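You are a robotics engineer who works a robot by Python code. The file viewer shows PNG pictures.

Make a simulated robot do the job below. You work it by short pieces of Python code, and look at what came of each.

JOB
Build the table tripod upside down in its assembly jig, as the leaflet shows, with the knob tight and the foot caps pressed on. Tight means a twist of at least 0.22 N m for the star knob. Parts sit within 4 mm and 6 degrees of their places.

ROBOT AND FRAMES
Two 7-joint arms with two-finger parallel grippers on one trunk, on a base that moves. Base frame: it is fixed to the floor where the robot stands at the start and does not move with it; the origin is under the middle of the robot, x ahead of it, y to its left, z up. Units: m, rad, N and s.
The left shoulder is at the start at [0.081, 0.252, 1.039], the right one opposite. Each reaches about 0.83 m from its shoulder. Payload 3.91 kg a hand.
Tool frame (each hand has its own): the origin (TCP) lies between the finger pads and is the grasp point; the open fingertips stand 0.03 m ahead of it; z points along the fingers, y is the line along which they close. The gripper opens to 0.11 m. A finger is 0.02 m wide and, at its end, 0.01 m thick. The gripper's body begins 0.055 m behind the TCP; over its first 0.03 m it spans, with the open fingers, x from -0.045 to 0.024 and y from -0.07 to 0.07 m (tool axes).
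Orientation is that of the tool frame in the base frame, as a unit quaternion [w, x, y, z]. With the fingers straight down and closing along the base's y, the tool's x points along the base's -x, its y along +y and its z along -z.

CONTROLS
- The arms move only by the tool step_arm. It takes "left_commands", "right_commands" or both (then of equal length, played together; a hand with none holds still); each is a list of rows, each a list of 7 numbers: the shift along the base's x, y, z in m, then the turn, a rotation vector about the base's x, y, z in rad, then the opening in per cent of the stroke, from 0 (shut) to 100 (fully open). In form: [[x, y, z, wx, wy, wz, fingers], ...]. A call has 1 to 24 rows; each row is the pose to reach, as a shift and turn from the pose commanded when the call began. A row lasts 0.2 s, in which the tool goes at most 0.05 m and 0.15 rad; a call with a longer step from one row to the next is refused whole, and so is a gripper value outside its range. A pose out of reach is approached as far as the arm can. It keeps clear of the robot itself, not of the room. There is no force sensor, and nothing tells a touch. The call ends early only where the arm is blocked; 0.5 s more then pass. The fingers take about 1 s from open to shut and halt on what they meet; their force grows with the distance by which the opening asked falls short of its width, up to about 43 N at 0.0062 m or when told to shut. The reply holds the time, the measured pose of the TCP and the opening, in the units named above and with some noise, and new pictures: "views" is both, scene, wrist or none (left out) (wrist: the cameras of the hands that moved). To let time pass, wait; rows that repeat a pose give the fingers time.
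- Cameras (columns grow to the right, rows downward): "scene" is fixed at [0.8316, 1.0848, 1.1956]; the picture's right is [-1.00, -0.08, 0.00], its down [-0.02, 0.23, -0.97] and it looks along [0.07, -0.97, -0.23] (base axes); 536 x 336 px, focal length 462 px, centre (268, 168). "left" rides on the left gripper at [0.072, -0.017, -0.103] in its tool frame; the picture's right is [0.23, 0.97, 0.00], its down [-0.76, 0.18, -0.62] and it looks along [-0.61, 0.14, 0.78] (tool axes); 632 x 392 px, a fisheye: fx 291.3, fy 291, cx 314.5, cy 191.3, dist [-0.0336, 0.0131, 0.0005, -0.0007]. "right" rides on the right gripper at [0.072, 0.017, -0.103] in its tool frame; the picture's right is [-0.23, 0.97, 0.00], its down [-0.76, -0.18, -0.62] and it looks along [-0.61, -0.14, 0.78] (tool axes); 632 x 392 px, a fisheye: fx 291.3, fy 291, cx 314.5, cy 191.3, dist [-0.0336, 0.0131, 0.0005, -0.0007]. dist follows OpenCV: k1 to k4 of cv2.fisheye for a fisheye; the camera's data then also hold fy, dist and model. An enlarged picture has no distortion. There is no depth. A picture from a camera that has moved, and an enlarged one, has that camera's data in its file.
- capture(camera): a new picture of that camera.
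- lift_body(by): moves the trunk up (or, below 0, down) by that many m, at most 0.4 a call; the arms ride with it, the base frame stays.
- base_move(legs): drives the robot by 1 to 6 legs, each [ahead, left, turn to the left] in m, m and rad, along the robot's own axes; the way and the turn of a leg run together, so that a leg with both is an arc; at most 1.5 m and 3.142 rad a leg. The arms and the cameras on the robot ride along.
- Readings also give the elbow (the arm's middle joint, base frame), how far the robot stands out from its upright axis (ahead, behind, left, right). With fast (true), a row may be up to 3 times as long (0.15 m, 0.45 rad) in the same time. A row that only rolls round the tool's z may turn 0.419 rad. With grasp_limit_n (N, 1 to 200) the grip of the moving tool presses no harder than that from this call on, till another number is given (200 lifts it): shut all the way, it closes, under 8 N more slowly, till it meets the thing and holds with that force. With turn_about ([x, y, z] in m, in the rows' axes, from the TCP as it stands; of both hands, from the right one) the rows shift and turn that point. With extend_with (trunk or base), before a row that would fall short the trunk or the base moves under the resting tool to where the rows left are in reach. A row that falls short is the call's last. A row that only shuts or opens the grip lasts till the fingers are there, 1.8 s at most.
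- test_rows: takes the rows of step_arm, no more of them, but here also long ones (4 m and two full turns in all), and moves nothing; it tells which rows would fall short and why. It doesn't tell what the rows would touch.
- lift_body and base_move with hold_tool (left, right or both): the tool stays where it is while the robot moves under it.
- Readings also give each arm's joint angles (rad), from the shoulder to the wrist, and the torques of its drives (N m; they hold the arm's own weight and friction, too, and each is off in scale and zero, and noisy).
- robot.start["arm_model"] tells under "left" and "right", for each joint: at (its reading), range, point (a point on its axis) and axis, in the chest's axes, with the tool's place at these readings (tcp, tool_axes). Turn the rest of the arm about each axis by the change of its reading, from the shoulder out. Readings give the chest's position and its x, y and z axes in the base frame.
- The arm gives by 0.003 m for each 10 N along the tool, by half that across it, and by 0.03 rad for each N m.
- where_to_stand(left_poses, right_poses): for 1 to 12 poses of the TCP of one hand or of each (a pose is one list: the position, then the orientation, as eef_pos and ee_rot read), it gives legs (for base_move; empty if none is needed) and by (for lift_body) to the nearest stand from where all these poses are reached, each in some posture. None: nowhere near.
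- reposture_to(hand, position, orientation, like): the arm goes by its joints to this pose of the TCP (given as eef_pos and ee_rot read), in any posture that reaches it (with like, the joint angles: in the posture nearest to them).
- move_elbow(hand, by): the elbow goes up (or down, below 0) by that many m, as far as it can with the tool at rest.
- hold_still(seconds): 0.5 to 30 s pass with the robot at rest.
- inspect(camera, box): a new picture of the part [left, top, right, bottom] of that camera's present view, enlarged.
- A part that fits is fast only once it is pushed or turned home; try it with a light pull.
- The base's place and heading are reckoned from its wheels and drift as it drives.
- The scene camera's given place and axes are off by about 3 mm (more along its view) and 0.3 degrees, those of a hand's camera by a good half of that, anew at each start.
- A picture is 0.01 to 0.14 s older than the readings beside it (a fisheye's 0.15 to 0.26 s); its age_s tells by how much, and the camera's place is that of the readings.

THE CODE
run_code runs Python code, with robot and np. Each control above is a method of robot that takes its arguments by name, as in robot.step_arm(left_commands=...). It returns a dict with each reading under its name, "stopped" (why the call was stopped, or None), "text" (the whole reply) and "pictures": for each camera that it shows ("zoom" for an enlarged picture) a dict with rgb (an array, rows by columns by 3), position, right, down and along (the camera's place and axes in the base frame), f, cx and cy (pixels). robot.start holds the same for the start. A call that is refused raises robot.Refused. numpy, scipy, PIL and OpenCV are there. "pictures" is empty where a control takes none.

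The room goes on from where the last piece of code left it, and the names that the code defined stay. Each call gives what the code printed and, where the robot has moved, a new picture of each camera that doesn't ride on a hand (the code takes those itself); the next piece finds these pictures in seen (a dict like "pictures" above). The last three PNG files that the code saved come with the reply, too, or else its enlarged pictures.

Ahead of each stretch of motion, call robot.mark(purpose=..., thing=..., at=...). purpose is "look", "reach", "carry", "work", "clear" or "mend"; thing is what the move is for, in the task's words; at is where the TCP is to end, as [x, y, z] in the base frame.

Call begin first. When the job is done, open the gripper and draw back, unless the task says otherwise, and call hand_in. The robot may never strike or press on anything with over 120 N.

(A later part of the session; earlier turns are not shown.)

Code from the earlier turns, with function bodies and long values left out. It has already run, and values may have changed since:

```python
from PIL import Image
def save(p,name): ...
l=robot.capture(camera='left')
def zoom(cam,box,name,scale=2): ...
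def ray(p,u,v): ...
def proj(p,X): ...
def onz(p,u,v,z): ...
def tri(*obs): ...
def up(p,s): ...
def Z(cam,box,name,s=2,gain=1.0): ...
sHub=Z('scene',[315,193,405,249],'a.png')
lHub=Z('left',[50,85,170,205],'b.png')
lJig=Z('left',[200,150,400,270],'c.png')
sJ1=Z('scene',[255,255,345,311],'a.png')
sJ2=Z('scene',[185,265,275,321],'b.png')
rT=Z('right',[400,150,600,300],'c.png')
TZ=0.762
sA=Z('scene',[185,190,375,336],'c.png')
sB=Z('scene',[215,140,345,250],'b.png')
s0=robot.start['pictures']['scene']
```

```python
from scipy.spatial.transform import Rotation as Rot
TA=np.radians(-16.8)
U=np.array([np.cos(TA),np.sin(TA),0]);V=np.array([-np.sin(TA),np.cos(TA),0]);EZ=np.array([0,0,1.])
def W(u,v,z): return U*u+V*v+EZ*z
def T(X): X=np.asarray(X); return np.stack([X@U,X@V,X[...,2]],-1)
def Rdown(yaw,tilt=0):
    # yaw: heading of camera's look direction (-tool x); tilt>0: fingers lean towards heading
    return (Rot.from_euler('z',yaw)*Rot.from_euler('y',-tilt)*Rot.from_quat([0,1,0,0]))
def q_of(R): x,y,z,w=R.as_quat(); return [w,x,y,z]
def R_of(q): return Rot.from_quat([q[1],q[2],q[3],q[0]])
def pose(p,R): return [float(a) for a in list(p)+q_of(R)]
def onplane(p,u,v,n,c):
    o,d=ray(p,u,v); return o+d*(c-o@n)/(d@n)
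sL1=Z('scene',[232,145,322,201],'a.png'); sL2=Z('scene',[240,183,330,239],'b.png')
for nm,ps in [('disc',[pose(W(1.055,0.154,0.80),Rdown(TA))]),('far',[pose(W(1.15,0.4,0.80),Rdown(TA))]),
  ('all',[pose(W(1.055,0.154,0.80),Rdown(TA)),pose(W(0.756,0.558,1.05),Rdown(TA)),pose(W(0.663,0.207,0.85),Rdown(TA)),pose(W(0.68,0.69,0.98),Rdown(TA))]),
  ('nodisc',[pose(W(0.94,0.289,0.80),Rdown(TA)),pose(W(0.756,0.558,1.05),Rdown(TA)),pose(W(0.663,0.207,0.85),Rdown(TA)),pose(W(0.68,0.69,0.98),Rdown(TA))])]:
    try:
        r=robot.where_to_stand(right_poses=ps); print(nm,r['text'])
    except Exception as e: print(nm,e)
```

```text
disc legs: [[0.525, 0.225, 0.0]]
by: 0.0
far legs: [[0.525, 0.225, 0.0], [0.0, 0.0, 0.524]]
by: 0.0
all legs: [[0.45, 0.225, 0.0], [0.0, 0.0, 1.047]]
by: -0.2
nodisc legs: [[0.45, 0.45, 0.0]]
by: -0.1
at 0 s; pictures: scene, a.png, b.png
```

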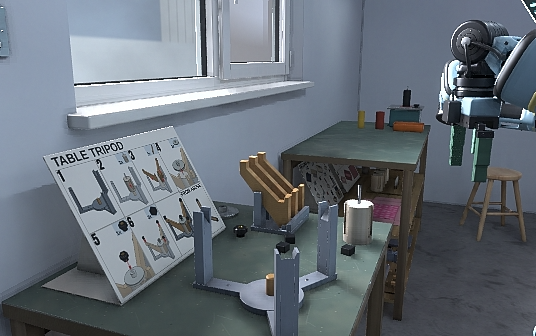

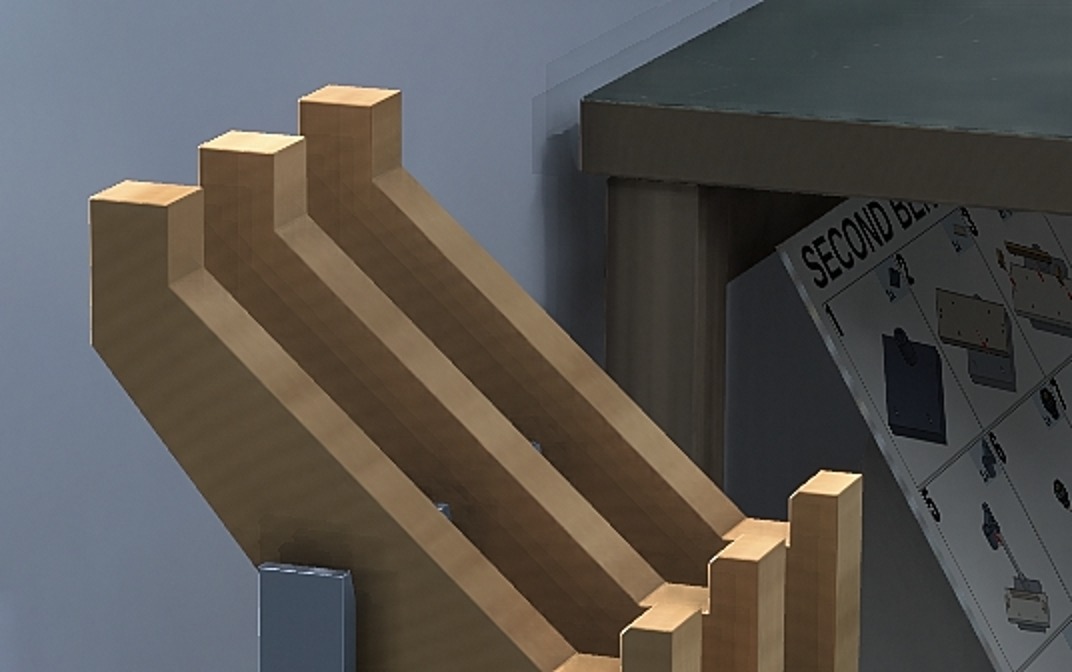

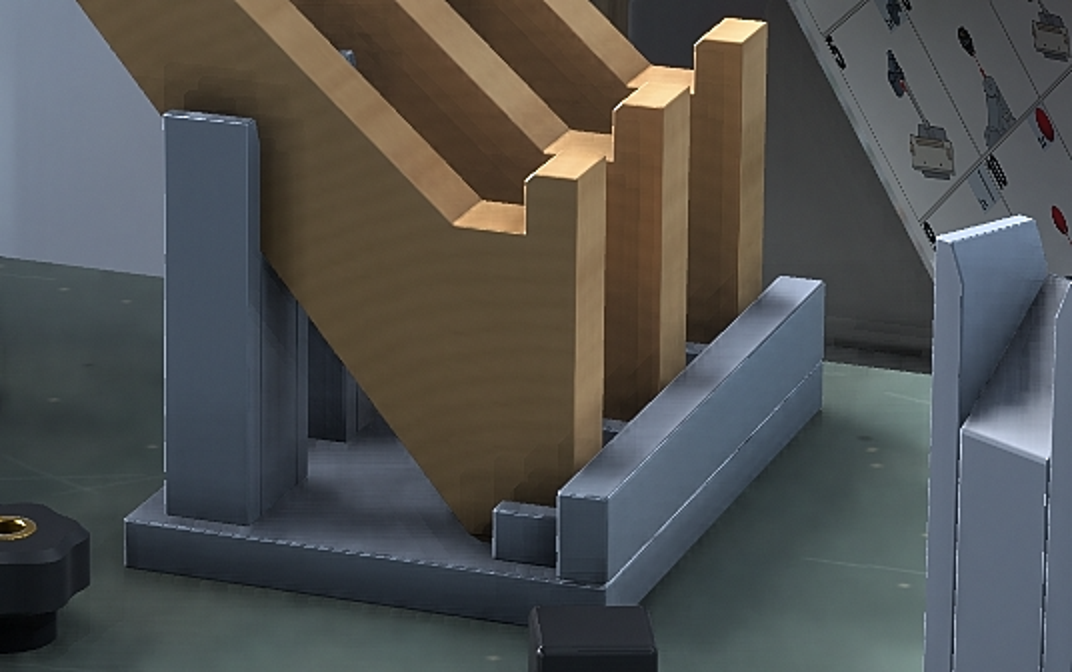

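```python
a=Z('scene',[400,250,536,336],'a.png',gain=1.3)
b=Z('scene',[420,0,536,180],'b.png',gain=1.3)
c=Z('left',[200,0,480,230],'c.png',s=2,gain=1.5)
print(onz(s0,533,330,0.0),onz(s0,533,330,0.3))
# legs
for n,(p,u,v) in dict(rackc=(sL2,606,622),rackl=(sL2,126,567),rackfar=(sL2,822,409)).items(): print(n,T(onz(p,u,v,TZ+0.002)))
X,_=tri((sL2,766,20),(lHub,196,1075)); print(T(X),_)
X,_=tri((sL2,743,42),(lHub,288,1100)); print(T(X),_)
X,_=tri((sL2,689,87),(lHub,460,1152)); print(T(X),_)
X,_=tri((sL2,661,108),(lHub,542,1175)); print(T(X),_)
X,_=tri((sL2,823,282),(lHub,363,880)); print(T(X),_)
X,_=tri((sB,1024,279),(lHub,482,855)); print('stud top',T(X),_)
X,_=tri((sHub,525,125),(lHub,660,742)); print('stud base',T(X),_)
```

```text
[-0.224  -0.8691  0.    ] [ 0.0408 -0.3789  0.3   ]
rackc [0.8237 0.2385 0.764 ]
rackl [0.9312 0.2455 0.764 ]
rackfar [0.819  0.0916 0.764 ]
[0.8322 0.1036 0.8634] [0.0028, 0.0028]
[0.832  0.1223 0.863 ] [0.0028, 0.0028]
[0.8332 0.1592 0.8623] [0.003, 0.003]
[0.8337 0.1774 0.8621] [0.0027, 0.0027]
[0.8214 0.0899 0.7972] [0.0028, 0.0028]
stud top [0.664  0.2064 0.9035] [0.0031, 0.0031]
stud base [0.6637 0.2066 0.8588] [0.0026, 0.0026]
at 0 s; pictures: a.png, b.png, c.png
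```

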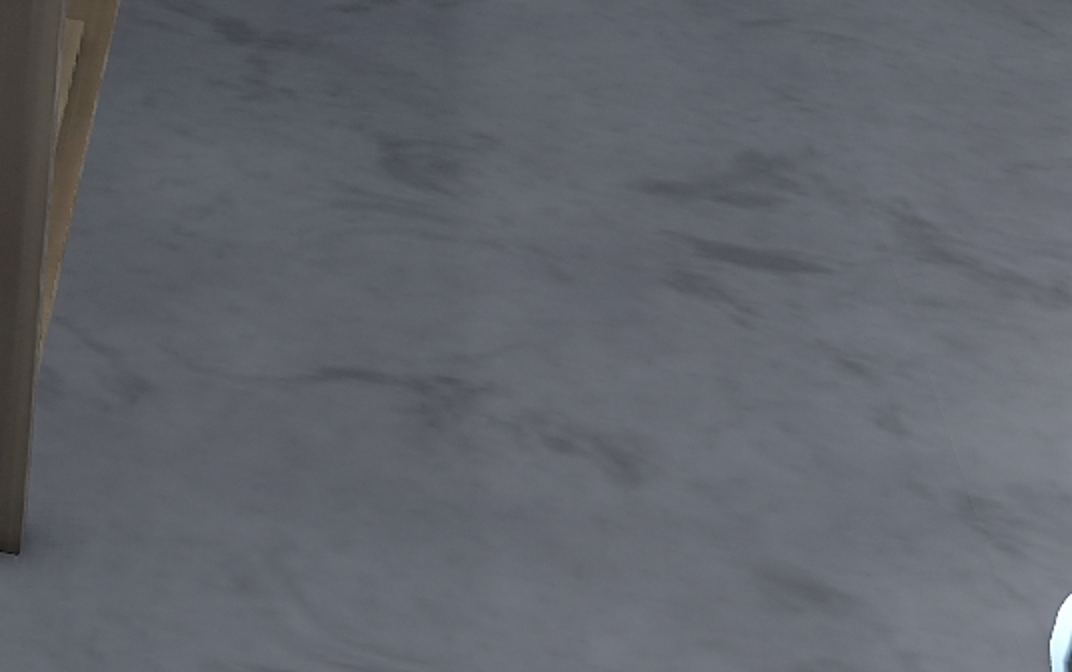

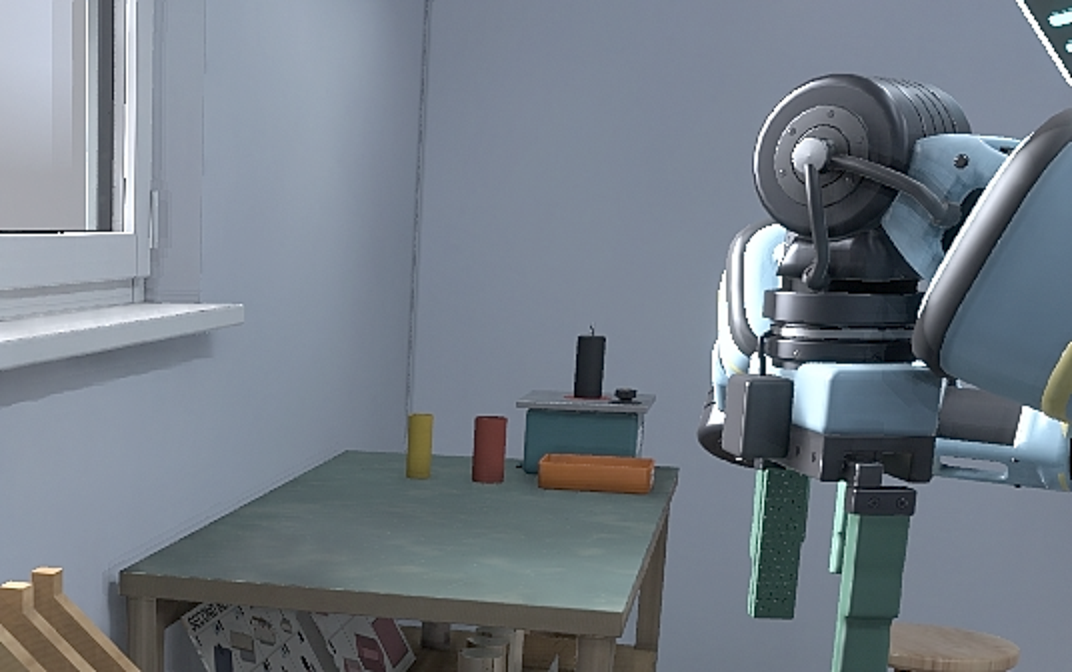

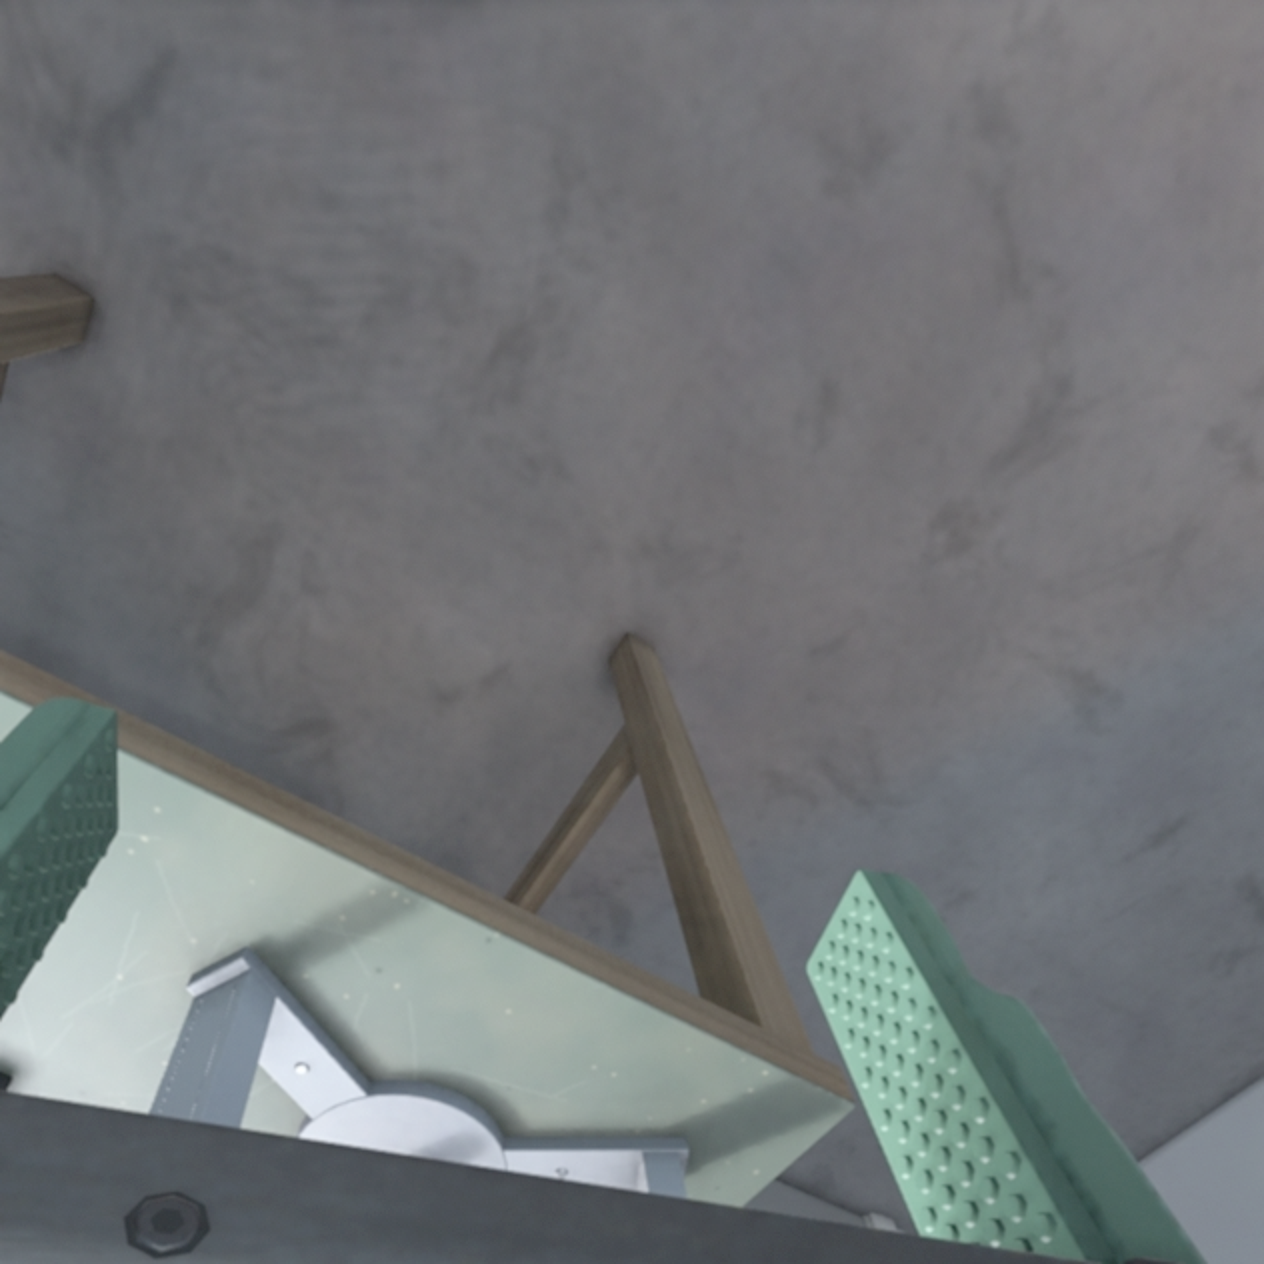

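```python
a=Z('right',[300,0,560,140],'a.png',s=1,gain=1.5)
r0=robot.capture(camera='right')['pictures']['right']
for u in (100,200,314,400,500,540): print(u,onz(r0,u,0,0.25))
print('table leg L',T(onz(c,628,632,0)),T(onz(c,610,660,0)),T(onz(c,655,650,0)),'leg R',T(onz(c,92,298,0)),T(onz(c,55,275,0)),T(onz(c,88,343,0)))
for y in (0.15,0.0,-0.15): print(onplane(s0,533,330,np.array([0,1,0.]),y))
```

```text
100 [ 0.0535 -0.7933  0.25  ]
200 [ 0.2294 -0.4556  0.25  ]
314 [ 0.3336 -0.1451  0.25  ]
400 [0.3721 0.0933 0.25  ]
500 [0.378  0.4358 0.25  ]
540 [0.3657 0.616  0.25  ]
table leg L [0.6133 0.7087 0.    ] [0.6502 0.709  0.    ] [0.6144 0.7477 0.    ] leg R [0.6138 0.0893 0.    ] [0.6139 0.0544 0.    ] [0.6509 0.0958 0.    ]
[0.3266 0.15   0.6236]
[0.2455 0.     0.5318]
[ 0.1645 -0.15    0.44  ]
at 0 s; pictures: a.png
```

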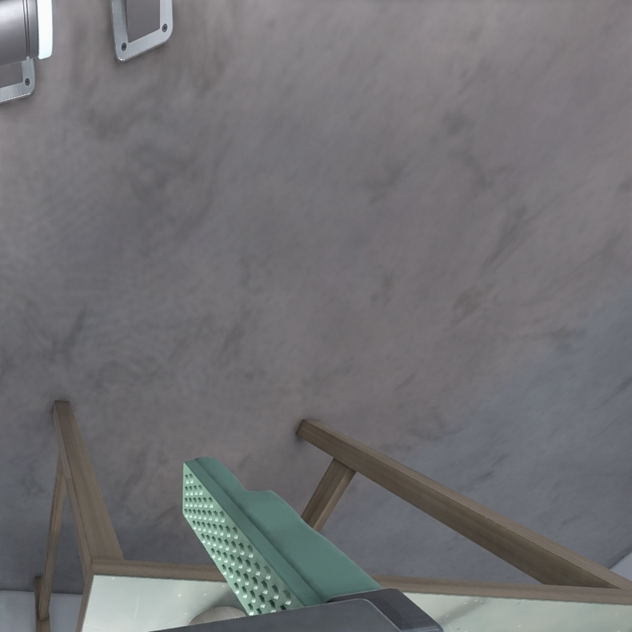

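```python
for z in (0.05,0.15,0.25,0.5): print(z,onz(a,120,60,z),onz(a,172,42,z),onz(a,33,95,z),onz(a,50,57,z))
AM=robot.start['arm_model']
from scipy.optimize import least_squares
def fk(hand,q):
    m=AM[hand]; R=np.eye(3); t=np.zeros(3); pts=[]
    for i in range(7):
        ax=np.array(m['axis'][i]); ax=ax/np.linalg.norm(ax); p=np.array(m['point'][i])
        pts.append(R@p+t)
        Ri=Rot.from_rotvec(ax*(q[i]-m['at'][i])).as_matrix()
        t=R@(p-Ri@p)+t; R=R@Ri
    return R@np.array(m['tcp'])+t, R@np.array(m['tool_axes']).T, pts
rd=robot.start
C=np.array(rd['chest axes']).T; cp=np.array(rd['chest position'])
p,R,pts=fk('right',rd['right_joint angles']); print(C@p+cp,C@R,[C@x+cp for x in pts])
print(robot.test_rows(right_commands=[[0,0,0.25,0,0,0,100]])['text'])
print(robot.test_rows(right_commands=[[0.3,0,-0.2,0,0,0,100]])['text'])
print(robot.test_rows(right_commands=[[0.36,0,-0.2,0,0,0,100]])['text'])
print(robot.test_rows(right_commands=[[0.42,0,-0.2,0,0,0,100]])['text'])
print(robot.test_rows(right_commands=[[0.48,0,-0.2,0,0,0,100]])['text'])
```

```text
0.05 [0.1021 0.0719 0.05  ] [0.103  0.1546 0.05  ] [ 0.1058 -0.0742  0.05  ] [ 0.0731 -0.0388  0.05  ]
0.15 [0.1237 0.0515 0.15  ] [0.1245 0.1263 0.15  ] [ 0.127  -0.0807  0.15  ] [ 0.0975 -0.0487  0.15  ]
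0.25 [0.1453 0.031  0.25  ] [0.146  0.0979 0.25  ] [ 0.1483 -0.0872  0.25  ] [ 0.1219 -0.0586  0.25  ]
0.5 [ 0.1993 -0.0202  0.5   ] [0.1998 0.027  0.5   ] [ 0.2014 -0.1035  0.5   ] [ 0.1828 -0.0833  0.5   ]
[ 0.4025 -0.1592  0.9939] [[-1.      0.0004  0.0007]
 [ 0.0003  1.     -0.0015]
 [-0.0007 -0.0015 -1.    ]] [array([ 0.0812, -0.1821,  1.038 ]), array([ 0.0812, -0.2521,  1.038 ]), array([ 0.1608, -0.3124,  1.0361]), array([ 0.3624, -0.4323,  1.0462]), array([ 0.3948, -0.3479,  1.0951]), array([ 0.4024, -0.1589,  1.1839]), array([ 0.4024, -0.159 ,  1.1289])]
right hand would fall short: row 1 (row 1: the arm would meet the robot's body; short by 0.044 m and 0.0 rad; the last pose is in reach with the trunk moved by 0.05 m; with extend_with the robot looks for a place from which the rows are in reach)
every row is in reach
right hand would fall short: row 1 (row 1: the arm is stretched; short by 0.053 m and 0.0 rad; no clear posture reaches the last pose from here; it does with the base 0.1 m ahead and 0.0 to the left; with extend_with the robot looks for a place from which the rows are in reach)
right hand would fall short: row 1 (row 1: the arm is stretched; short by 0.116 m and 0.0 rad; no clear posture reaches the last pose from here; it does with the base 0.2 m ahead and 0.0 to the left; with extend_with the robot looks for a place from which the rows are in reach)
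right hand would fall short: row 1 (row 1: the arm is stretched; short by 0.179 m and 0.0 rad; no clear posture reaches the last pose from here; it does with the base 0.2 m ahead and 0.0 to the left and the trunk moved by -0.15; with extend_with the robot looks for a place from which the rows are in reach)
at 0 s; pictures: scene
```

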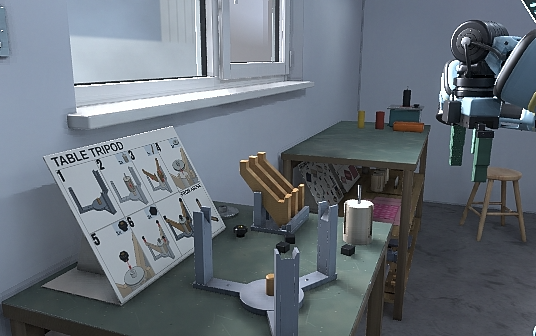

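```python
robot.mark(purpose='reach',thing='hub',at=[0.40,-0.16,1.14])
rd=robot.lift_body(by=0.15)
print(rd['text'])
```

```text
time_s: 2.5
left_eef_pos: [0.555, 0.2812, 1.1818]
left_ee_rot: [-0.001, -0.001, 1.0, 0.0]
left_gripper_width: 0.1099
left_joint angles: [2.08, 0.672, -1.243, 1.342, 1.595, -2.007, 0.696]
left_joint torques: [20.31, 1.93, 6.19, 1.81, -0.19, -0.19, 0.1]
left_elbow: [0.3197, 0.4382, 1.2426]
right_eef_pos: [0.4025, -0.1585, 1.1441]
right_ee_rot: [-0.001, -0.001, 1.0, -0.001]
right_gripper_width: 0.1102
right_joint angles: [1.906, 0.63, -1.079, 2.014, -1.374, 2.009, -1.719]
right_joint torques: [14.03, -0.27, 6.17, -0.42, 0.04, 0.07, -0.02]
right_elbow: [0.333, -0.4272, 1.1963]
trunk travel left (down, up): [-0.45, 0.064]
robot x, y, heading: [-0.001, -0.0038, -0.001]
stands out: [0.607, 0.28, 0.514, 0.501]
chest position: [0.0291, 0.0005, 1.1993]
chest axes: [[0.9354, 0.0, -0.3537], [0.0, 1.0, -0.0001], [0.3537, 0.0, 0.9354]]
at 2 s; pictures: scene
```

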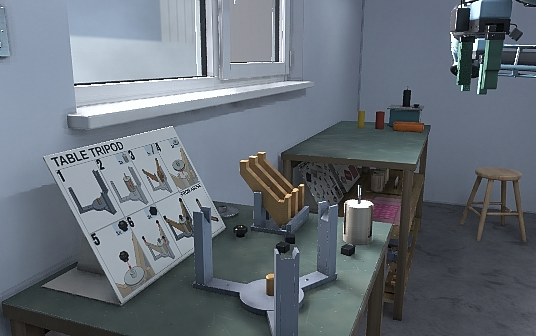

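```python
def cur(hand,rd_=None):
    r=rd_ or rd
    return np.array(r[hand+'_eef_pos']),R_of(r[hand+'_ee_rot'])
def Rt(yawdeg,tilt=0): return Rdown(TA+np.radians(yawdeg),np.radians(tilt))
JC=np.array([0.756,0.558])
def jp(r,a,z): return W(JC[0]+r*np.cos(np.radians(a)),JC[1]+r*np.sin(np.radians(a)),z)
def testseq(bu,bv,hd,seq):
    B=W(bu,bv,0); Rb=Rot.from_euler('z',np.radians(hd))
    p0,R0=cur('right'); rows=[]
    for p,R in seq:
        pl=Rb.inv().apply(p-B); Rl=Rb.inv()*R
        rows.append([float(x) for x in list(pl-p0)+list((Rl*R0.inv()).as_rotvec())+[100]])
    return robot.test_rows(right_commands=rows)['text']
S={'hub':[(W(.664,.207,.97),Rt(42)),(W(.664,.207,.86),Rt(42)),(W(.664,.207,.92),Rt(42)),(W(.82,.42,.92),Rt(20)),(jp(0,0,.92),Rt(0)),(jp(0,0,.87),Rt(0))],
'legA':[(W(.885,.11,1.0),Rt(0)),(W(.885,.11,.88),Rt(0)),(W(.885,.11,1.05),Rt(0)),(jp(.085,0,1.02),Rt(0)),(jp(.085,0,.91),Rt(0))],
'legB':[(W(.885,.17,1.0),Rt(0)),(W(.885,.17,.88),Rt(0)),(W(.885,.17,1.05),Rt(0)),(W(.8,.3,1.05),Rt(-60)),(jp(.085,-120,1.02),Rt(-120)),(jp(.085,-120,.91),Rt(-120))],
'legC':[(W(.885,.22,1.0),Rt(0)),(W(.885,.22,.88),Rt(0)),(W(.885,.22,1.05),Rt(0)),(W(.8,.4,1.07),Rt(60)),(jp(.085,120,1.02),Rt(120)),(jp(.085,120,.91),Rt(120))],
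'disc':[(W(1.055,.154,.95),Rt(0)),(W(1.055,.154,.80),Rt(0)),(W(1.055,.154,.95),Rt(0)),(jp(0,0,.98),Rt(0))],
'caps':[(W(.667,.30,.95),Rt(0)),(W(.667,.30,.80),Rt(0)),(W(.667,.30,1.06),Rt(0)),(jp(.165,120,1.06),Rt(30)),(jp(.165,120,1.01),Rt(30)),(jp(.165,-120,1.06),Rt(-30)),(jp(.165,-120,1.01),Rt(-30))]}
for st in [(0.37,0.50,0),(0.36,0.50,10),(0.40,0.48,0)]:
    print('STAND',st,W(st[0],st[1],0))
    for k,s in S.items(): print(' ',k,testseq(*st,s)[:260])
```

```text
STAND (0.37, 0.5, 0) [0.4987 0.3717 0.    ]
  hub right hand would fall short: row 1, 2, 3, 4 (row 1: joint 4 at its end (1 is at the shoulder); short by 0.167 m and 0.209 rad; another posture of the arm reaches the last pose; with extend_with the robot looks for a place from which the rows are in reach)
  legA every row is in reach
  legB every row is in reach
  legC right hand would fall short: row 5, 6 (row 5: joint 7 at its end (1 is at the shoulder); short by 0.059 m and 0.262 rad; another posture of the arm reaches the last pose; with extend_with the robot looks for a place from which the rows are in reach)
  disc every row is in reach
  caps right hand would fall short: row 1, 2, 3, 4, 6, 7 (row 1: joint 4 at its end (1 is at the shoulder); short by 0.121 m and 0.122 rad; the last pose is in reach with the trunk moved by 0.05 m; with extend_with the robot looks for a place from which the rows are 
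STAND (0.36, 0.5, 10) [0.4892 0.3746 0.    ]
  hub right hand would fall short: row 1, 2, 3, 4 (row 1: joint 4 at its end (1 is at the shoulder); short by 0.234 m and 0.157 rad; another posture of the arm reaches the last pose; with extend_with the robot looks for a place from which the rows are in reach)
  legA every row is in reach
  legB every row is in reach
  legC right hand would fall short: row 5, 6 (row 5: joint 7 at its end (1 is at the shoulder); short by 0.032 m and 0.14 rad; another posture of the arm reaches the last pose; with extend_with the robot looks for a place from which the rows are in reach)
  disc every row is in reach
  caps right hand would fall short: row 1, 2, 3, 4, 6, 7 (row 1: joint 4 at its end (1 is at the shoulder); short by 0.175 m and 0.262 rad; the last pose is in reach with the trunk moved by -0.3 m; with extend_with the robot looks for a place from which the rows are 
STAND (0.4, 0.48, 0) [0.5217 0.3439 0.    ]
  hub right hand would fall short: row 1, 2, 3, 4 (row 1: joint 4 at its end (1 is at the shoulder); short by 0.182 m and 0.244 rad; another posture of the arm reaches the last pose; with extend_with the robot looks for a place from which the rows are in reach)
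  legA every row is in reach
  legB every row is in reach
  legC right hand would fall short: row 5, 6 (row 5: joint 7 at its end (1 is at the shoulder); short by 0.037 m and 0.157 rad; another posture of the arm reaches the last pose; with extend_with the robot looks for a place from which the rows are in reach)
  disc every row is in reach
  caps right hand would fall short: row 1, 2, 3, 4, 6, 7 (row 1: joint 4 at its end (1 is at the shoulder); short by 0.136 m and 0.14 rad; the last pose is in reach with the trunk moved by 0.05 m; with extend_with the robot looks for a place from which the rows are i
at 2 s; pictures: scene
```

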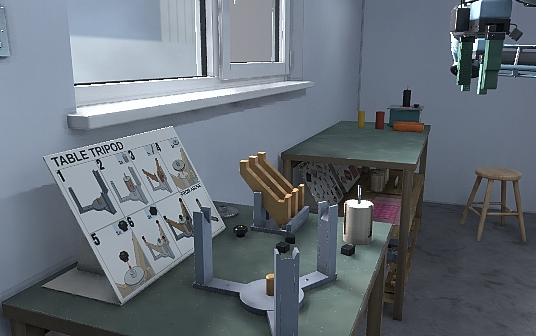

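```python
q=np.array(rd['right_joint angles'])
for q4 in (0.035,0.3,0.5,1,2,2.3,2.513):
    qq=q.copy(); qq[3]=q4; p,R,pts=fk('right',qq); print(q4,np.linalg.norm(pts[5]-pts[1]))
sh=np.array([0.048,-0.252,1.192])
pts={'hub_hi':W(.664,.207,.95),'hub':W(.664,.207,.86),'cap3':W(.667,.30,.80),'cap3hi':W(.667,.30,.9),'disc':W(1.055,.154,.80),'knob':W(.94,.289,.8),'leg3':W(.885,.11,.88),'legB':jp(.085,-120,1.02),'legC':jp(.085,120,.91),'footB':jp(.165,-120,1.05),'footC':jp(.165,120,1.02),'footA':jp(.165,0,1.02),'ctr':jp(0,0,.9)}
for st in [(0.30,0.45,0),(0.27,0.45,0),(0.25,0.45,0),(0.27,0.36,0),(0.27,0.55,0),(0.33,0.62,0),(0.36,0.30,0)]:
    B=W(st[0],st[1],0); s=B+Rot.from_euler('z',np.radians(st[2])).apply(sh)
    print(st,T(s)[:2],{k:round(float(np.linalg.norm(v+[0,0,.19]-s)),2) for k,v in pts.items()})
```

```text
0.035 0.6409213720795627
0.3 0.6417706274361875
0.5 0.6349671529720858
1 0.5905534937578628
2 0.3969120128739068
2.3 0.31711464069743284
2.513 0.2561355939884834
(0.3, 0.45, 0) [0.4188 0.2226] {'hub_hi': 0.25, 'hub': 0.28, 'cap3': 0.33, 'cap3hi': 0.28, 'disc': 0.67, 'knob': 0.56, 'leg3': 0.49, 'legB': 0.39, 'legC': 0.51, 'footB': 0.32, 'footC': 0.54, 'footA': 0.6, 'ctr': 0.49}
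(0.27, 0.45, 0) [0.3888 0.2226] {'hub_hi': 0.28, 'hub': 0.31, 'cap3': 0.35, 'cap3hi': 0.31, 'disc': 0.7, 'knob': 0.59, 'leg3': 0.52, 'legB': 0.42, 'legC': 0.53, 'footB': 0.35, 'footC': 0.56, 'footA': 0.63, 'ctr': 0.51}
(0.25, 0.45, 0) [0.3688 0.2226] {'hub_hi': 0.3, 'hub': 0.33, 'cap3': 0.37, 'cap3hi': 0.32, 'disc': 0.72, 'knob': 0.61, 'leg3': 0.54, 'legB': 0.43, 'legC': 0.54, 'footB': 0.36, 'footC': 0.57, 'footA': 0.65, 'ctr': 0.52}
(0.27, 0.36, 0) [0.3888 0.1326] {'hub_hi': 0.29, 'hub': 0.32, 'cap3': 0.38, 'cap3hi': 0.34, 'disc': 0.7, 'knob': 0.61, 'leg3': 0.51, 'legB': 0.48, 'legC': 0.6, 'footB': 0.4, 'footC': 0.64, 'footA': 0.68, 'ctr': 0.57}
(0.27, 0.55, 0) [0.3888 0.3226] {'hub_hi': 0.3, 'hub': 0.33, 'cap3': 0.34, 'cap3hi': 0.3, 'disc': 0.72, 'knob': 0.59, 'leg3': 0.55, 'legB': 0.36, 'legC': 0.46, 'footB': 0.3, 'footC': 0.47, 'footA': 0.58, 'ctr': 0.45}
(0.33, 0.62, 0) [0.4488 0.3926] {'hub_hi': 0.29, 'hub': 0.32, 'cap3': 0.31, 'cap3hi': 0.26, 'disc': 0.68, 'knob': 0.54, 'leg3': 0.53, 'legB': 0.28, 'legC': 0.37, 'footB': 0.23, 'footC': 0.38, 'footA': 0.5, 'ctr': 0.36}
(0.36, 0.3, 0) [0.4788 0.0726] {'hub_hi': 0.23, 'hub': 0.27, 'cap3': 0.36, 'cap3hi': 0.31, 'disc': 0.62, 'knob': 0.55, 'leg3': 0.43, 'legB': 0.47, 'legC': 0.61, 'footB': 0.4, 'footC': 0.66, 'footA': 0.66, 'ctr': 0.57}
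at 2 s; pictures: none, as the robot has not moved
```

```python
S={'hub':[(W(.75,.25,1.0),Rt(0)),(W(.664,.207,.94),Rt(42)),(W(.664,.207,.86),Rt(42)),(W(.664,.207,.92),Rt(42)),(W(.82,.42,.92),Rt(20)),(jp(0,0,.92),Rt(0)),(jp(0,0,.87),Rt(0))],
'legA':[(W(.885,.22,1.0),Rt(0)),(W(.885,.22,.88),Rt(0)),(W(.885,.22,1.05),Rt(0)),(jp(.085,0,1.02),Rt(0)),(jp(.085,0,.91),Rt(0))],
'legB':[(W(.885,.17,1.0),Rt(0)),(W(.885,.17,.88),Rt(0)),(W(.885,.17,1.05),Rt(0)),(W(.8,.3,1.05),Rt(-60)),(jp(.085,-120,1.02),Rt(-120)),(jp(.085,-120,.91),Rt(-120))],
'legC':[(W(.885,.11,1.0),Rt(0)),(W(.885,.11,.88),Rt(0)),(W(.885,.11,1.05),Rt(0)),(W(.8,.3,1.09),Rt(-80)),(W(.8,.45,1.09),Rt(-160)),(jp(.085,120,1.02),Rt(-240)),(jp(.085,120,.91),Rt(-240))],
'legC+':[(W(.885,.11,1.0),Rt(0)),(W(.885,.11,1.05),Rt(0)),(W(.8,.4,1.07),Rt(60)),(jp(.085,120,1.02),Rt(120)),(jp(.085,120,.91),Rt(120))],
'disc':[(W(1.0,.154,.95),Rt(-15,30)),(W(1.04,.158,.81),Rt(-15,30)),(W(1.0,.154,.95),Rt(-15,30)),(jp(0,0,.98),Rt(0,30))],
'knob':[(W(.94,.289,.95),Rt(0)),(W(.94,.289,.8),Rt(0)),(W(.94,.289,1.0),Rt(0)),(jp(0,0,.94),Rt(45)),(jp(0,0,.94),Rt(-60)),(jp(0,0,.94),Rt(-160)),(jp(0,0,.94),Rt(-240))],
'caps':[(W(.72,.30,.95),Rt(0)),(W(.667,.30,.88),Rt(0)),(W(.667,.30,.80),Rt(0)),(W(.667,.30,.88),Rt(0)),(W(.72,.36,1.06),Rt(0)),(jp(.165,120,1.06),Rt(30)),(jp(.165,120,1.01),Rt(30)),(jp(.165,-120,1.06),Rt(-30)),(jp(.165,-120,1.01),Rt(-30)),(jp(.165,0,1.06),Rt(0)),(jp(.165,0,1.01),Rt(0))]}
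for st in [(0.29,0.50,0),(0.28,0.46,0),(0.35,0.53,-16.8),(0.33,0.48,-10)]:
    print('STAND',st,W(st[0],st[1],0))
    for k,s in S.items(): print(' ',k,testseq(*st,s)[:150])
```

```text
STAND (0.29, 0.5, 0) [0.4221 0.3948 0.    ]
  hub every row is in reach
  legA every row is in reach
  legB every row is in reach
  legC right hand would fall short: row 6, 7 (row 6: joint 7 at its end (1 is at the shoulder); short by 0.022 m and 0.489 rad; another posture of the arm re
  legC+ right hand would fall short: row 4, 5 (row 4: joint 7 at its end (1 is at the shoulder); short by 0.165 m and 0.681 rad; another posture of the arm re
  disc every row is in reach
  knob right hand would fall short: row 7 (row 7: joint 7 at its end (1 is at the shoulder); short by 0.0 m and 0.593 rad; another posture of the arm reaches
  caps every row is in reach
STAND (0.28, 0.46, 0) [0.401  0.3594 0.    ]
  hub every row is in reach
  legA every row is in reach
  legB every row is in reach
  legC right hand would fall short: row 6, 7 (row 6: joint 7 at its end (1 is at the shoulder); short by 0.024 m and 0.541 rad; another posture of the arm re
  legC+ right hand would fall short: row 4, 5 (row 4: joint 7 at its end (1 is at the shoulder); short by 0.165 m and 0.681 rad; another posture of the arm re
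  disc every row is in reach
  knob right hand would fall short: row 7 (row 7: joint 7 at its end (1 is at the shoulder); short by 0.0 m and 0.628 rad; another posture of the arm reaches
  caps every row is in reach
STAND (0.35, 0.53, -16.8) [0.4882 0.4062 0.    ]
  hub every row is in reach
  legA every row is in reach
  legB every row is in reach
  legC right hand would fall short: row 6, 7 (row 6: joint 7 at its end (1 is at the shoulder); short by 0.023 m and 0.524 rad; another posture of the arm re
  legC+ right hand would fall short: row 4, 5 (row 4: joint 7 at its end (1 is at the shoulder); short by 0.18 m and 0.75 rad; another posture of the arm reac
  disc every row is in reach
  knob right hand would fall short: row 7 (row 7: joint 7 at its end (1 is at the shoulder); short by 0.0 m and 0.628 rad; another posture of the arm reaches
  caps every row is in reach
STAND (0.33, 0.48, -10) [0.4547 0.3641 0.    ]
  hub every row is in reach
  legA every row is in reach
  legB every row is in reach
  legC right hand would fall short: row 6, 7 (row 6: joint 7 at its end (1 is at the shoulder); short by 0.022 m and 0.506 rad; another posture of the arm re
  legC+ right hand would fall short: row 4, 5 (row 4: joint 7 at its end (1 is at the shoulder); short by 0.155 m and 0.646 rad; another posture of the arm re
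  disc every row is in reach
  knob right hand would fall short: row 7 (row 7: joint 7 at its end (1 is at the shoulder); short by 0.0 m and 0.593 rad; another posture of the arm reaches
  caps every row is in reach
at 2 s; pictures: scene
```

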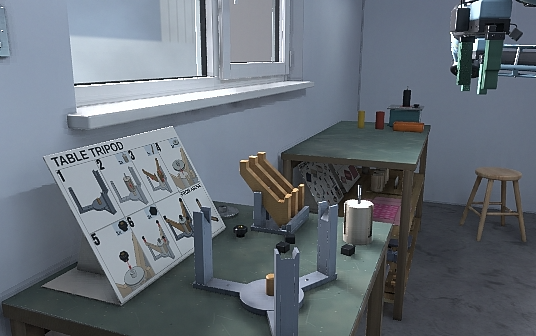

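```python
def unwrap_rv(rv,prev):
    a=np.linalg.norm(rv)
    if a<1e-9: return rv
    c=[rv/a*(a+2*np.pi*k) for k in (-2,-1,0,1)]
    return min(c,key=lambda x:np.linalg.norm(x-prev))
def testseq(bu,bv,hd,seq):
    B=W(bu,bv,0); Rb=Rot.from_euler('z',np.radians(hd))
    p0,R0=cur('right'); rows=[]; prev=np.zeros(3)
    for p,R in seq:
        pl=Rb.inv().apply(p-B); Rl=Rb.inv()*R
        prev=unwrap_rv((Rl*R0.inv()).as_rotvec(),prev)
        rows.append([float(x) for x in list(pl-p0)+list(prev)+[100]])
    return robot.test_rows(right_commands=rows)['text']
for st in [(0.29,0.50,0),(0.30,0.53,0),(0.29,0.47,0)]:
    print('STAND',st,W(st[0],st[1],0))
    for k,s in S.items():
        if k!='legC+': print(' ',k,testseq(*st,s)[:150])
# left-hand park
p0,R0=cur('left')
for tgt in ([0.2,0.36,0.80],[0.15,0.38,0.72],[0.1,0.38,0.62],[0.25,0.36,0.8]):
    print(tgt,robot.test_rows(left_commands=[[float(x) for x in list((np.array(tgt)-p0)*f)+[0,0,0,100]] for f in (0.25,0.5,0.75,1)])['text'][:200])
```

```text
STAND (0.29, 0.5, 0) [0.4221 0.3948 0.    ]
  hub every row is in reach
  legA every row is in reach
  legB every row is in reach
  legC every row is in reach
  disc every row is in reach
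  knob every row is in reach
  caps every row is in reach
STAND (0.3, 0.53, 0) [0.4404 0.4207 0.    ]
  hub every row is in reach
  legA every row is in reach
  legB every row is in reach
  legC every row is in reach
  disc every row is in reach
  knob every row is in reach
  caps every row is in reach
STAND (0.29, 0.47, 0) [0.4135 0.3661 0.    ]
  hub every row is in reach
  legA every row is in reach
  legB every row is in reach
  legC every row is in reach
  disc every row is in reach
  knob every row is in reach
  caps every row is in reach
[0.2, 0.36, 0.8] every row is in reach
[0.15, 0.38, 0.72] every row is in reach
[0.1, 0.38, 0.62] every row is in reach
[0.25, 0.36, 0.8] every row is in reach
at 2 s; pictures: scene
```

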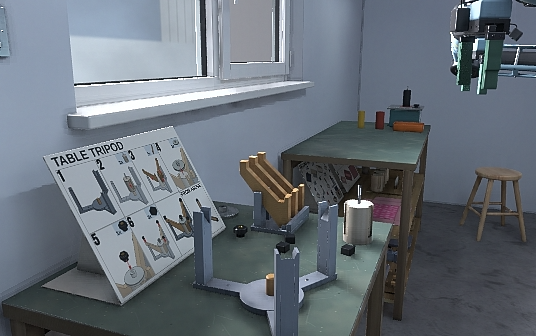

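```python
l0=l['pictures']['left']
print('cabinet',onz(l0,557,97,0),onz(l0,575,130,0),onz(l0,595,50,0))
from scipy.spatial.transform import Slerp
cmd={h:cur(h) for h in ('left','right')}
grip={'left':100.,'right':100.}
def plan(hand,wps,vmax=0.042,wmax=0.13,ease=True,blend=0.03,g=None,minrows=2):
    """wps: list of (p,R[,grip]); returns absolute poses per row on a rounded, eased path"""
    p0,R0=cmd[hand]; g0=grip[hand]
    P=[np.array(p0)];RR=[R0];G=[g0]
    for w in wps:
        P.append(np.array(w[0],float));RR.append(w[1] if w[1] is not None else RR[-1]);G.append(w[2] if len(w)>2 else G[-1])
    dP=[];dQ=[];dG=[];S=[];s=0
    for i in range(len(P)-1):
        rv=(RR[i+1]*RR[i].inv()).as_rotvec()
        L=max(np.linalg.norm(P[i+1]-P[i])/vmax,np.linalg.norm(rv)/wmax,1e-3)
        n=max(2,int(L*20))
        for k in range(n):
            f=k/n; dP.append(P[i]+(P[i+1]-P[i])*f); dQ.append(Rot.from_rotvec(rv*f)*RR[i]); dG.append(G[i]+(G[i+1]-G[i])*f); S.append(s+L*f)
        s+=L
    dP.append(P[-1]);dQ.append(RR[-1]);dG.append(G[-1]);S.append(s)
    dP=np.array(dP);S=np.array(S);dG=np.array(dG); sl=Slerp(S,Rot.concatenate(dQ))
    e=min(1.5,s) if ease else 0
    N=max(minrows,int(np.ceil(s+e)))
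    t=np.linspace(0,1,2001); ramp=max(e/N,1e-6) if N>2 else 0.5
    vel=np.minimum(1,np.minimum(t,1-t)/min(ramp,0.5)); cs=np.cumsum(vel); cs=cs/cs[-1]*s
    out=[]
    for k in range(1,N+1):
        sk=min(s,np.interp(k/N,t,cs)); 
        if k==N: sk=s
        h=min(blend/vmax,sk,s-sk); ss=np.linspace(sk-h,sk+h,9)
        p=np.array([np.interp(ss,S,dP[:,j]).mean() for j in range(3)])
        out.append((p,sl(sk),float(np.interp(sk,S,dG))))
    return out
def rows_of(hand,poses):
    p0,R0=cmd[hand]; prev=np.zeros(3); rows=[]
    for p,R,g in poses:
        prev=unwrap_rv((R*R0.inv()).as_rotvec(),prev)
        rows.append([float(x) for x in list(p-p0)+list(prev)+[min(100,max(0,g))]])
    return rows
def test(hand,poses):
    k=int(np.ceil(len(poses)/23)); ps=poses[k-1::k]
    if ps[-1] is not poses[-1]: ps=ps+[poses[-1]]
    return robot.test_rows(**{hand+'_commands':rows_of(hand,ps)})['text']
def play(hand,poses,quiet=False,**kw):
    global rd
    n=int(np.ceil(len(poses)/24)); m=int(np.ceil(len(poses)/n))
    for i in range(0,len(poses),m):
        ch=poses[i:i+m]
        rd=robot.step_arm(**{hand+'_commands':rows_of(hand,ch)},views='none',**kw)
        grip[hand]=ch[-1][2]
        if rd['stopped']:
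            print('STOPPED',rd['stopped'],rd['text']); cmd[hand]=cur(hand); return False
        cmd[hand]=(ch[-1][0],ch[-1][1])
    if not quiet: status(hand)
    return True
def status(hand='right'):
    p,R=cur(hand); e=p-cmd[hand][0]; er=(R*cmd[hand][1].inv()).as_rotvec()
    print(f"t={rd['time_s']} {hand} T{T(p)} err_mm{np.round(T(e)*1e3,1)} rot_deg{np.round(np.degrees(T(er)),2)} w={rd[hand+'_gripper_width']} q={rd[hand+'_joint angles']} tau={rd[hand+'_joint torques']} elbowT{T(np.array(rd[hand+'_elbow']))}")
B=W(0.29,0.50,0)
Rpark=Rt(-29,100)
pp=W(0.505,0.675,0.945)-B
print(pp,Rpark.as_matrix())
pl=plan('left',[(pp,Rpark)])
print(len(pl),test('left',pl))
```

```text
cabinet [0.4551 1.5652 0.    ] [0.5569 1.8671 0.    ] [0.0755 1.7126 0.    ]
[0.2564 0.1054 0.945 ] [[ 0.1211  0.7169  0.6866]
 [-0.1245  0.6972 -0.706 ]
 [-0.9848 -0.      0.1736]]
16 left hand would fall short: row 8, 9, 10, 11, 12, 13, 14, 15, 16 (row 8: joint 4 at its end (1 is at the shoulder); short by 0.02 m and 0.087 rad; another posture of the arm reaches the last pose; with extend_with the robot looks for a place from which the rows are in reach)
at 2 s; pictures: scene
```

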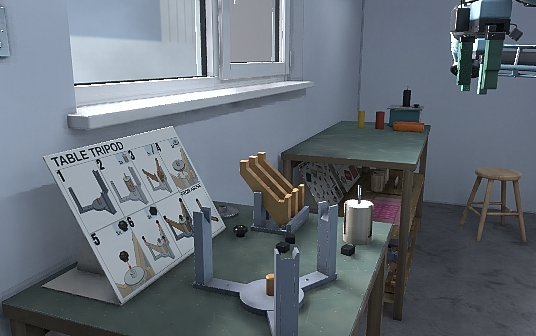

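```python
hd=np.radians(-46)
zt=U*np.cos(hd)+V*np.sin(hd); xt=U*np.sin(hd)-V*np.cos(hd); yt=np.cross(zt,xt)
Rpark=Rot.from_matrix(np.array([xt,yt,zt]).T)
wr=W(0.37,0.80,0.915)-B
pp=wr+zt*0.19
R0=cmd['left'][1]; rv=(Rpark*R0.inv()).as_rotvec(); print(pp,np.degrees(np.linalg.norm(rv)))
Rm=Rot.from_rotvec(rv*0.55)*R0
pm=np.array([0.37,0.29,1.06])+Rm.apply([0,0,0.19])
pl=plan('left',[(pm,Rm),(pp,Rpark)],blend=0.08)
print(len(pl),test('left',pl))
```

```text
[0.2501 0.0951 0.915 ] 93.16971237993764
15 every row is in reach
at 2 s; pictures: scene
```

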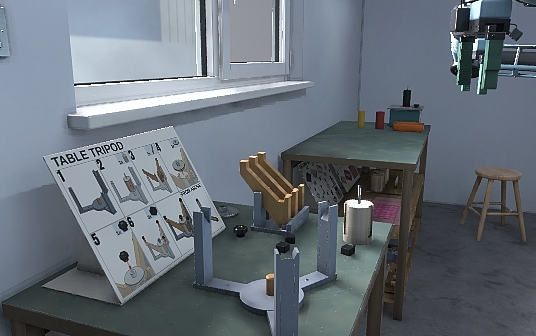

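```python
# reference enlargements of the untouched table
ref={}
for bx in range(150,400,80):
    for by in range(140,336,48):
        b_=[bx,min(by,280),bx+90,min(by,280)+56]
        ref[(bx,by)]=robot.inspect(camera='scene',box=b_)['pictures']['zoom']
robot.mark(purpose='clear',thing='idle left hand, drawn in beside the jig',at=[float(x) for x in pp])
ok=play('left',pl)
if ok:
    robot.mark(purpose='reach',thing='hub',at=[0.825,0.24,1.144])
    rd=robot.base_move(legs=[[0.423,0.399,0.0]])
    print(rd['text'])
    cmd={h:cur(h) for h in ('left','right')}
    L=robot.capture(camera='left')['pictures']['left']; Rr=robot.capture(camera='right')['pictures']['right']
    save(up(L,2),'l.png'); save(up(Rr,2),'r.png')
```

```text
t=5.9 left T[0.2112 0.1646 0.9184] err_mm[-0.8  1.2  3.4] rot_deg[-0.11  0.03 -0.13] w=0.1099 q=[0.169, 1.052, -0.902, 2.365, 0.635, 0.211, 1.34] tau=[4.5, 10.08, 1.68, 8.44, -0.22, 0.84, 0.11] elbowT[-0.1272  0.5122  1.0065]
time_s: 10.1
left_eef_pos: [0.6727, 0.4949, 0.9172]
left_ee_rot: [-0.164, 0.164, -0.688, 0.688]
left_gripper_width: 0.1099
left_joint angles: [0.173, 1.054, -0.906, 2.363, 0.635, 0.211, 1.342]
left_joint torques: [3.73, 9.52, 2.24, 8.63, -0.14, 0.79, 0.03]
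left_elbow: [0.4563, 0.9273, 1.0087]
right_eef_pos: [0.8251, 0.2376, 1.1457]
right_ee_rot: [0.002, 0.001, 1.0, 0.0]
right_gripper_width: 0.1102
right_joint angles: [1.904, 0.63, -1.079, 2.014, -1.375, 2.009, -1.721]
right_joint torques: [13.56, 0.27, 5.72, -0.22, -0.15, -0.22, -0.04]
right_elbow: [0.7568, -0.0271, 1.1996]
trunk travel left (down, up): [-0.45, 0.064]
robot x, y, heading: [0.4222, 0.399, -0.001]
stands out: [0.448, 0.28, 0.602, 0.502]
chest position: [0.4514, 0.3984, 1.2005]
chest axes: [[0.9365, -0.0017, -0.3507], [0.002, 1.0, 0.0005], [0.3507, -0.0012, 0.9365]]
at 10 s; pictures: scene, l.png, r.png
```

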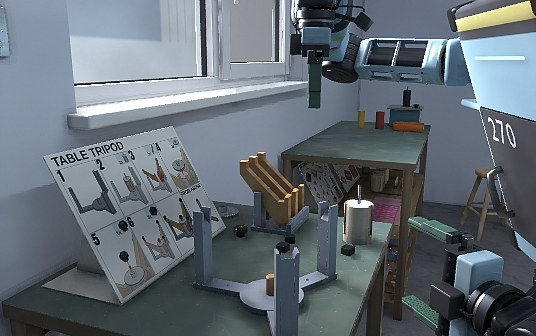

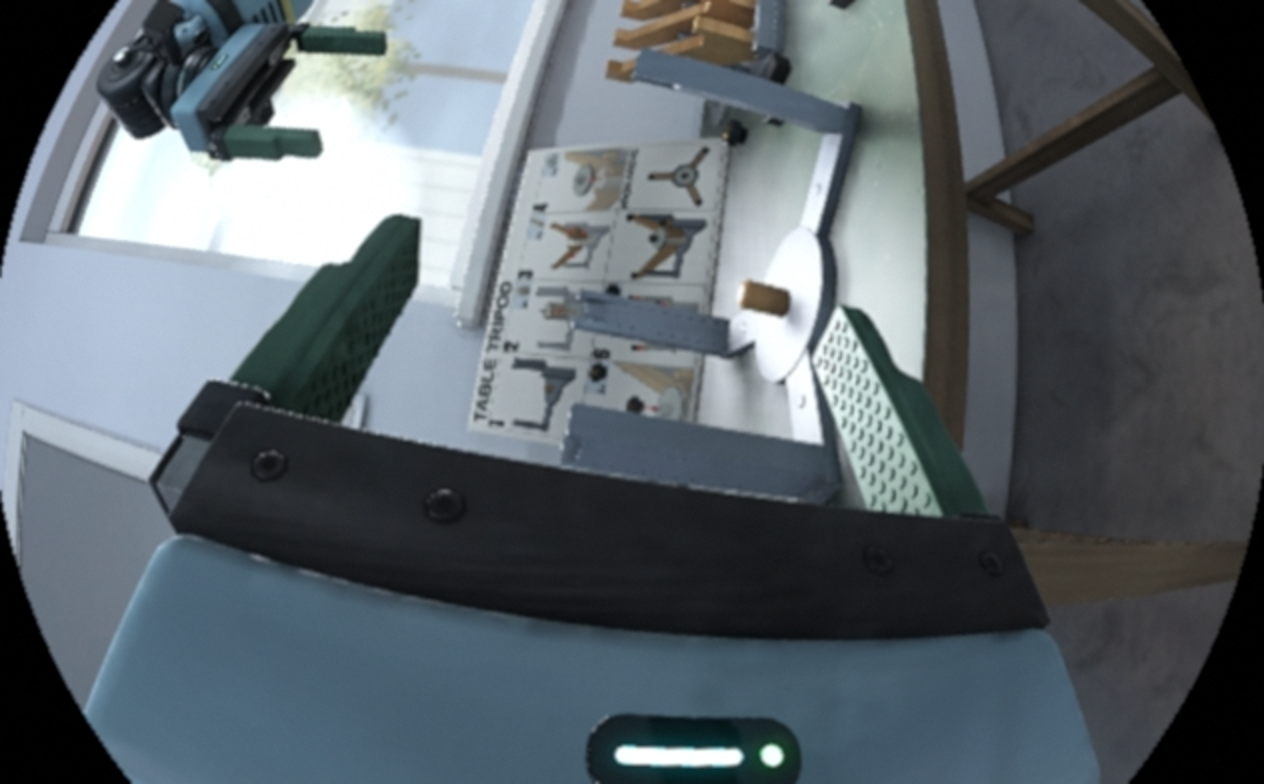

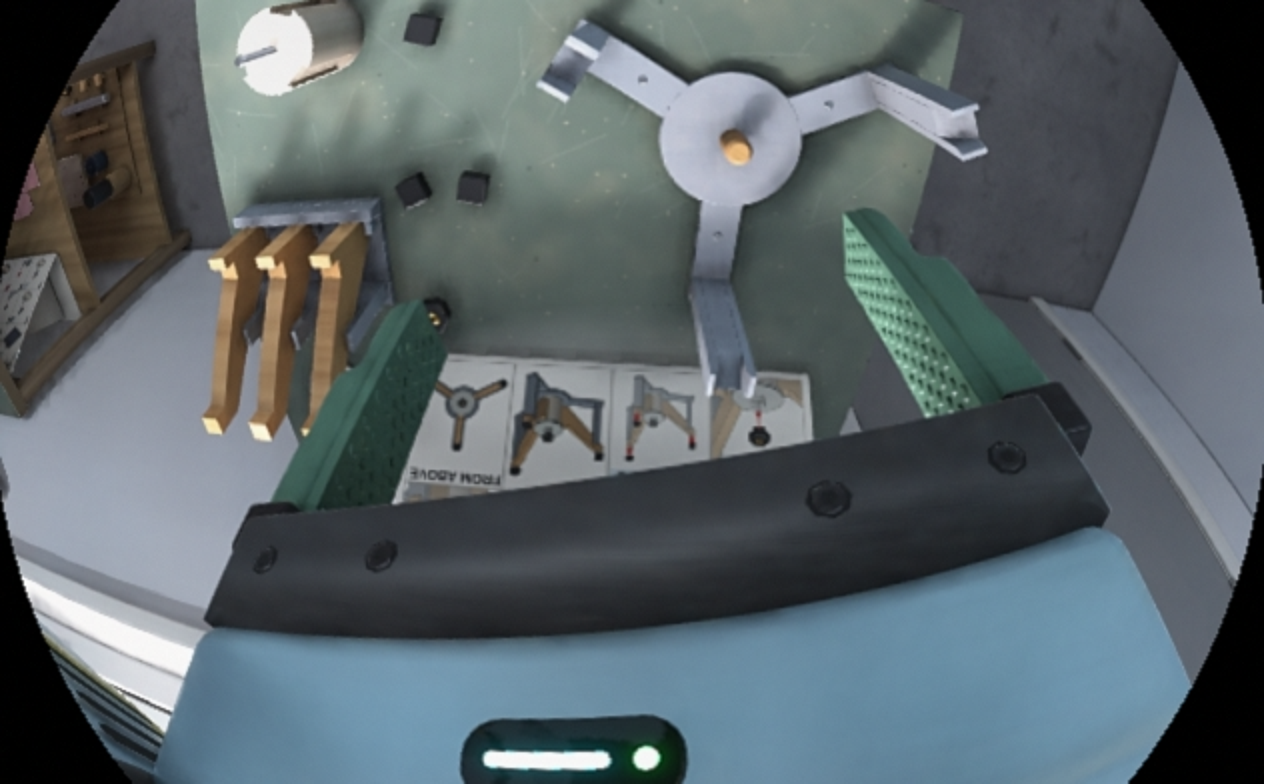

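```python
def Zr(cam,box,name,s=2,gain=1.0,rot=0):
    z=Z(cam,box,name,s,gain)
    if rot: Image.open(name).rotate(rot,expand=True).save(name)
    return z
Zr('left',[255,70,325,140],'a.png',rot=-90)
Zr('left',[305,68,375,138],'b.png',rot=-90)
Zr('right',[200,175,290,255],'c.png',rot=180)
```

```text
at 10 s; pictures: a.png, b.png, c.png
```

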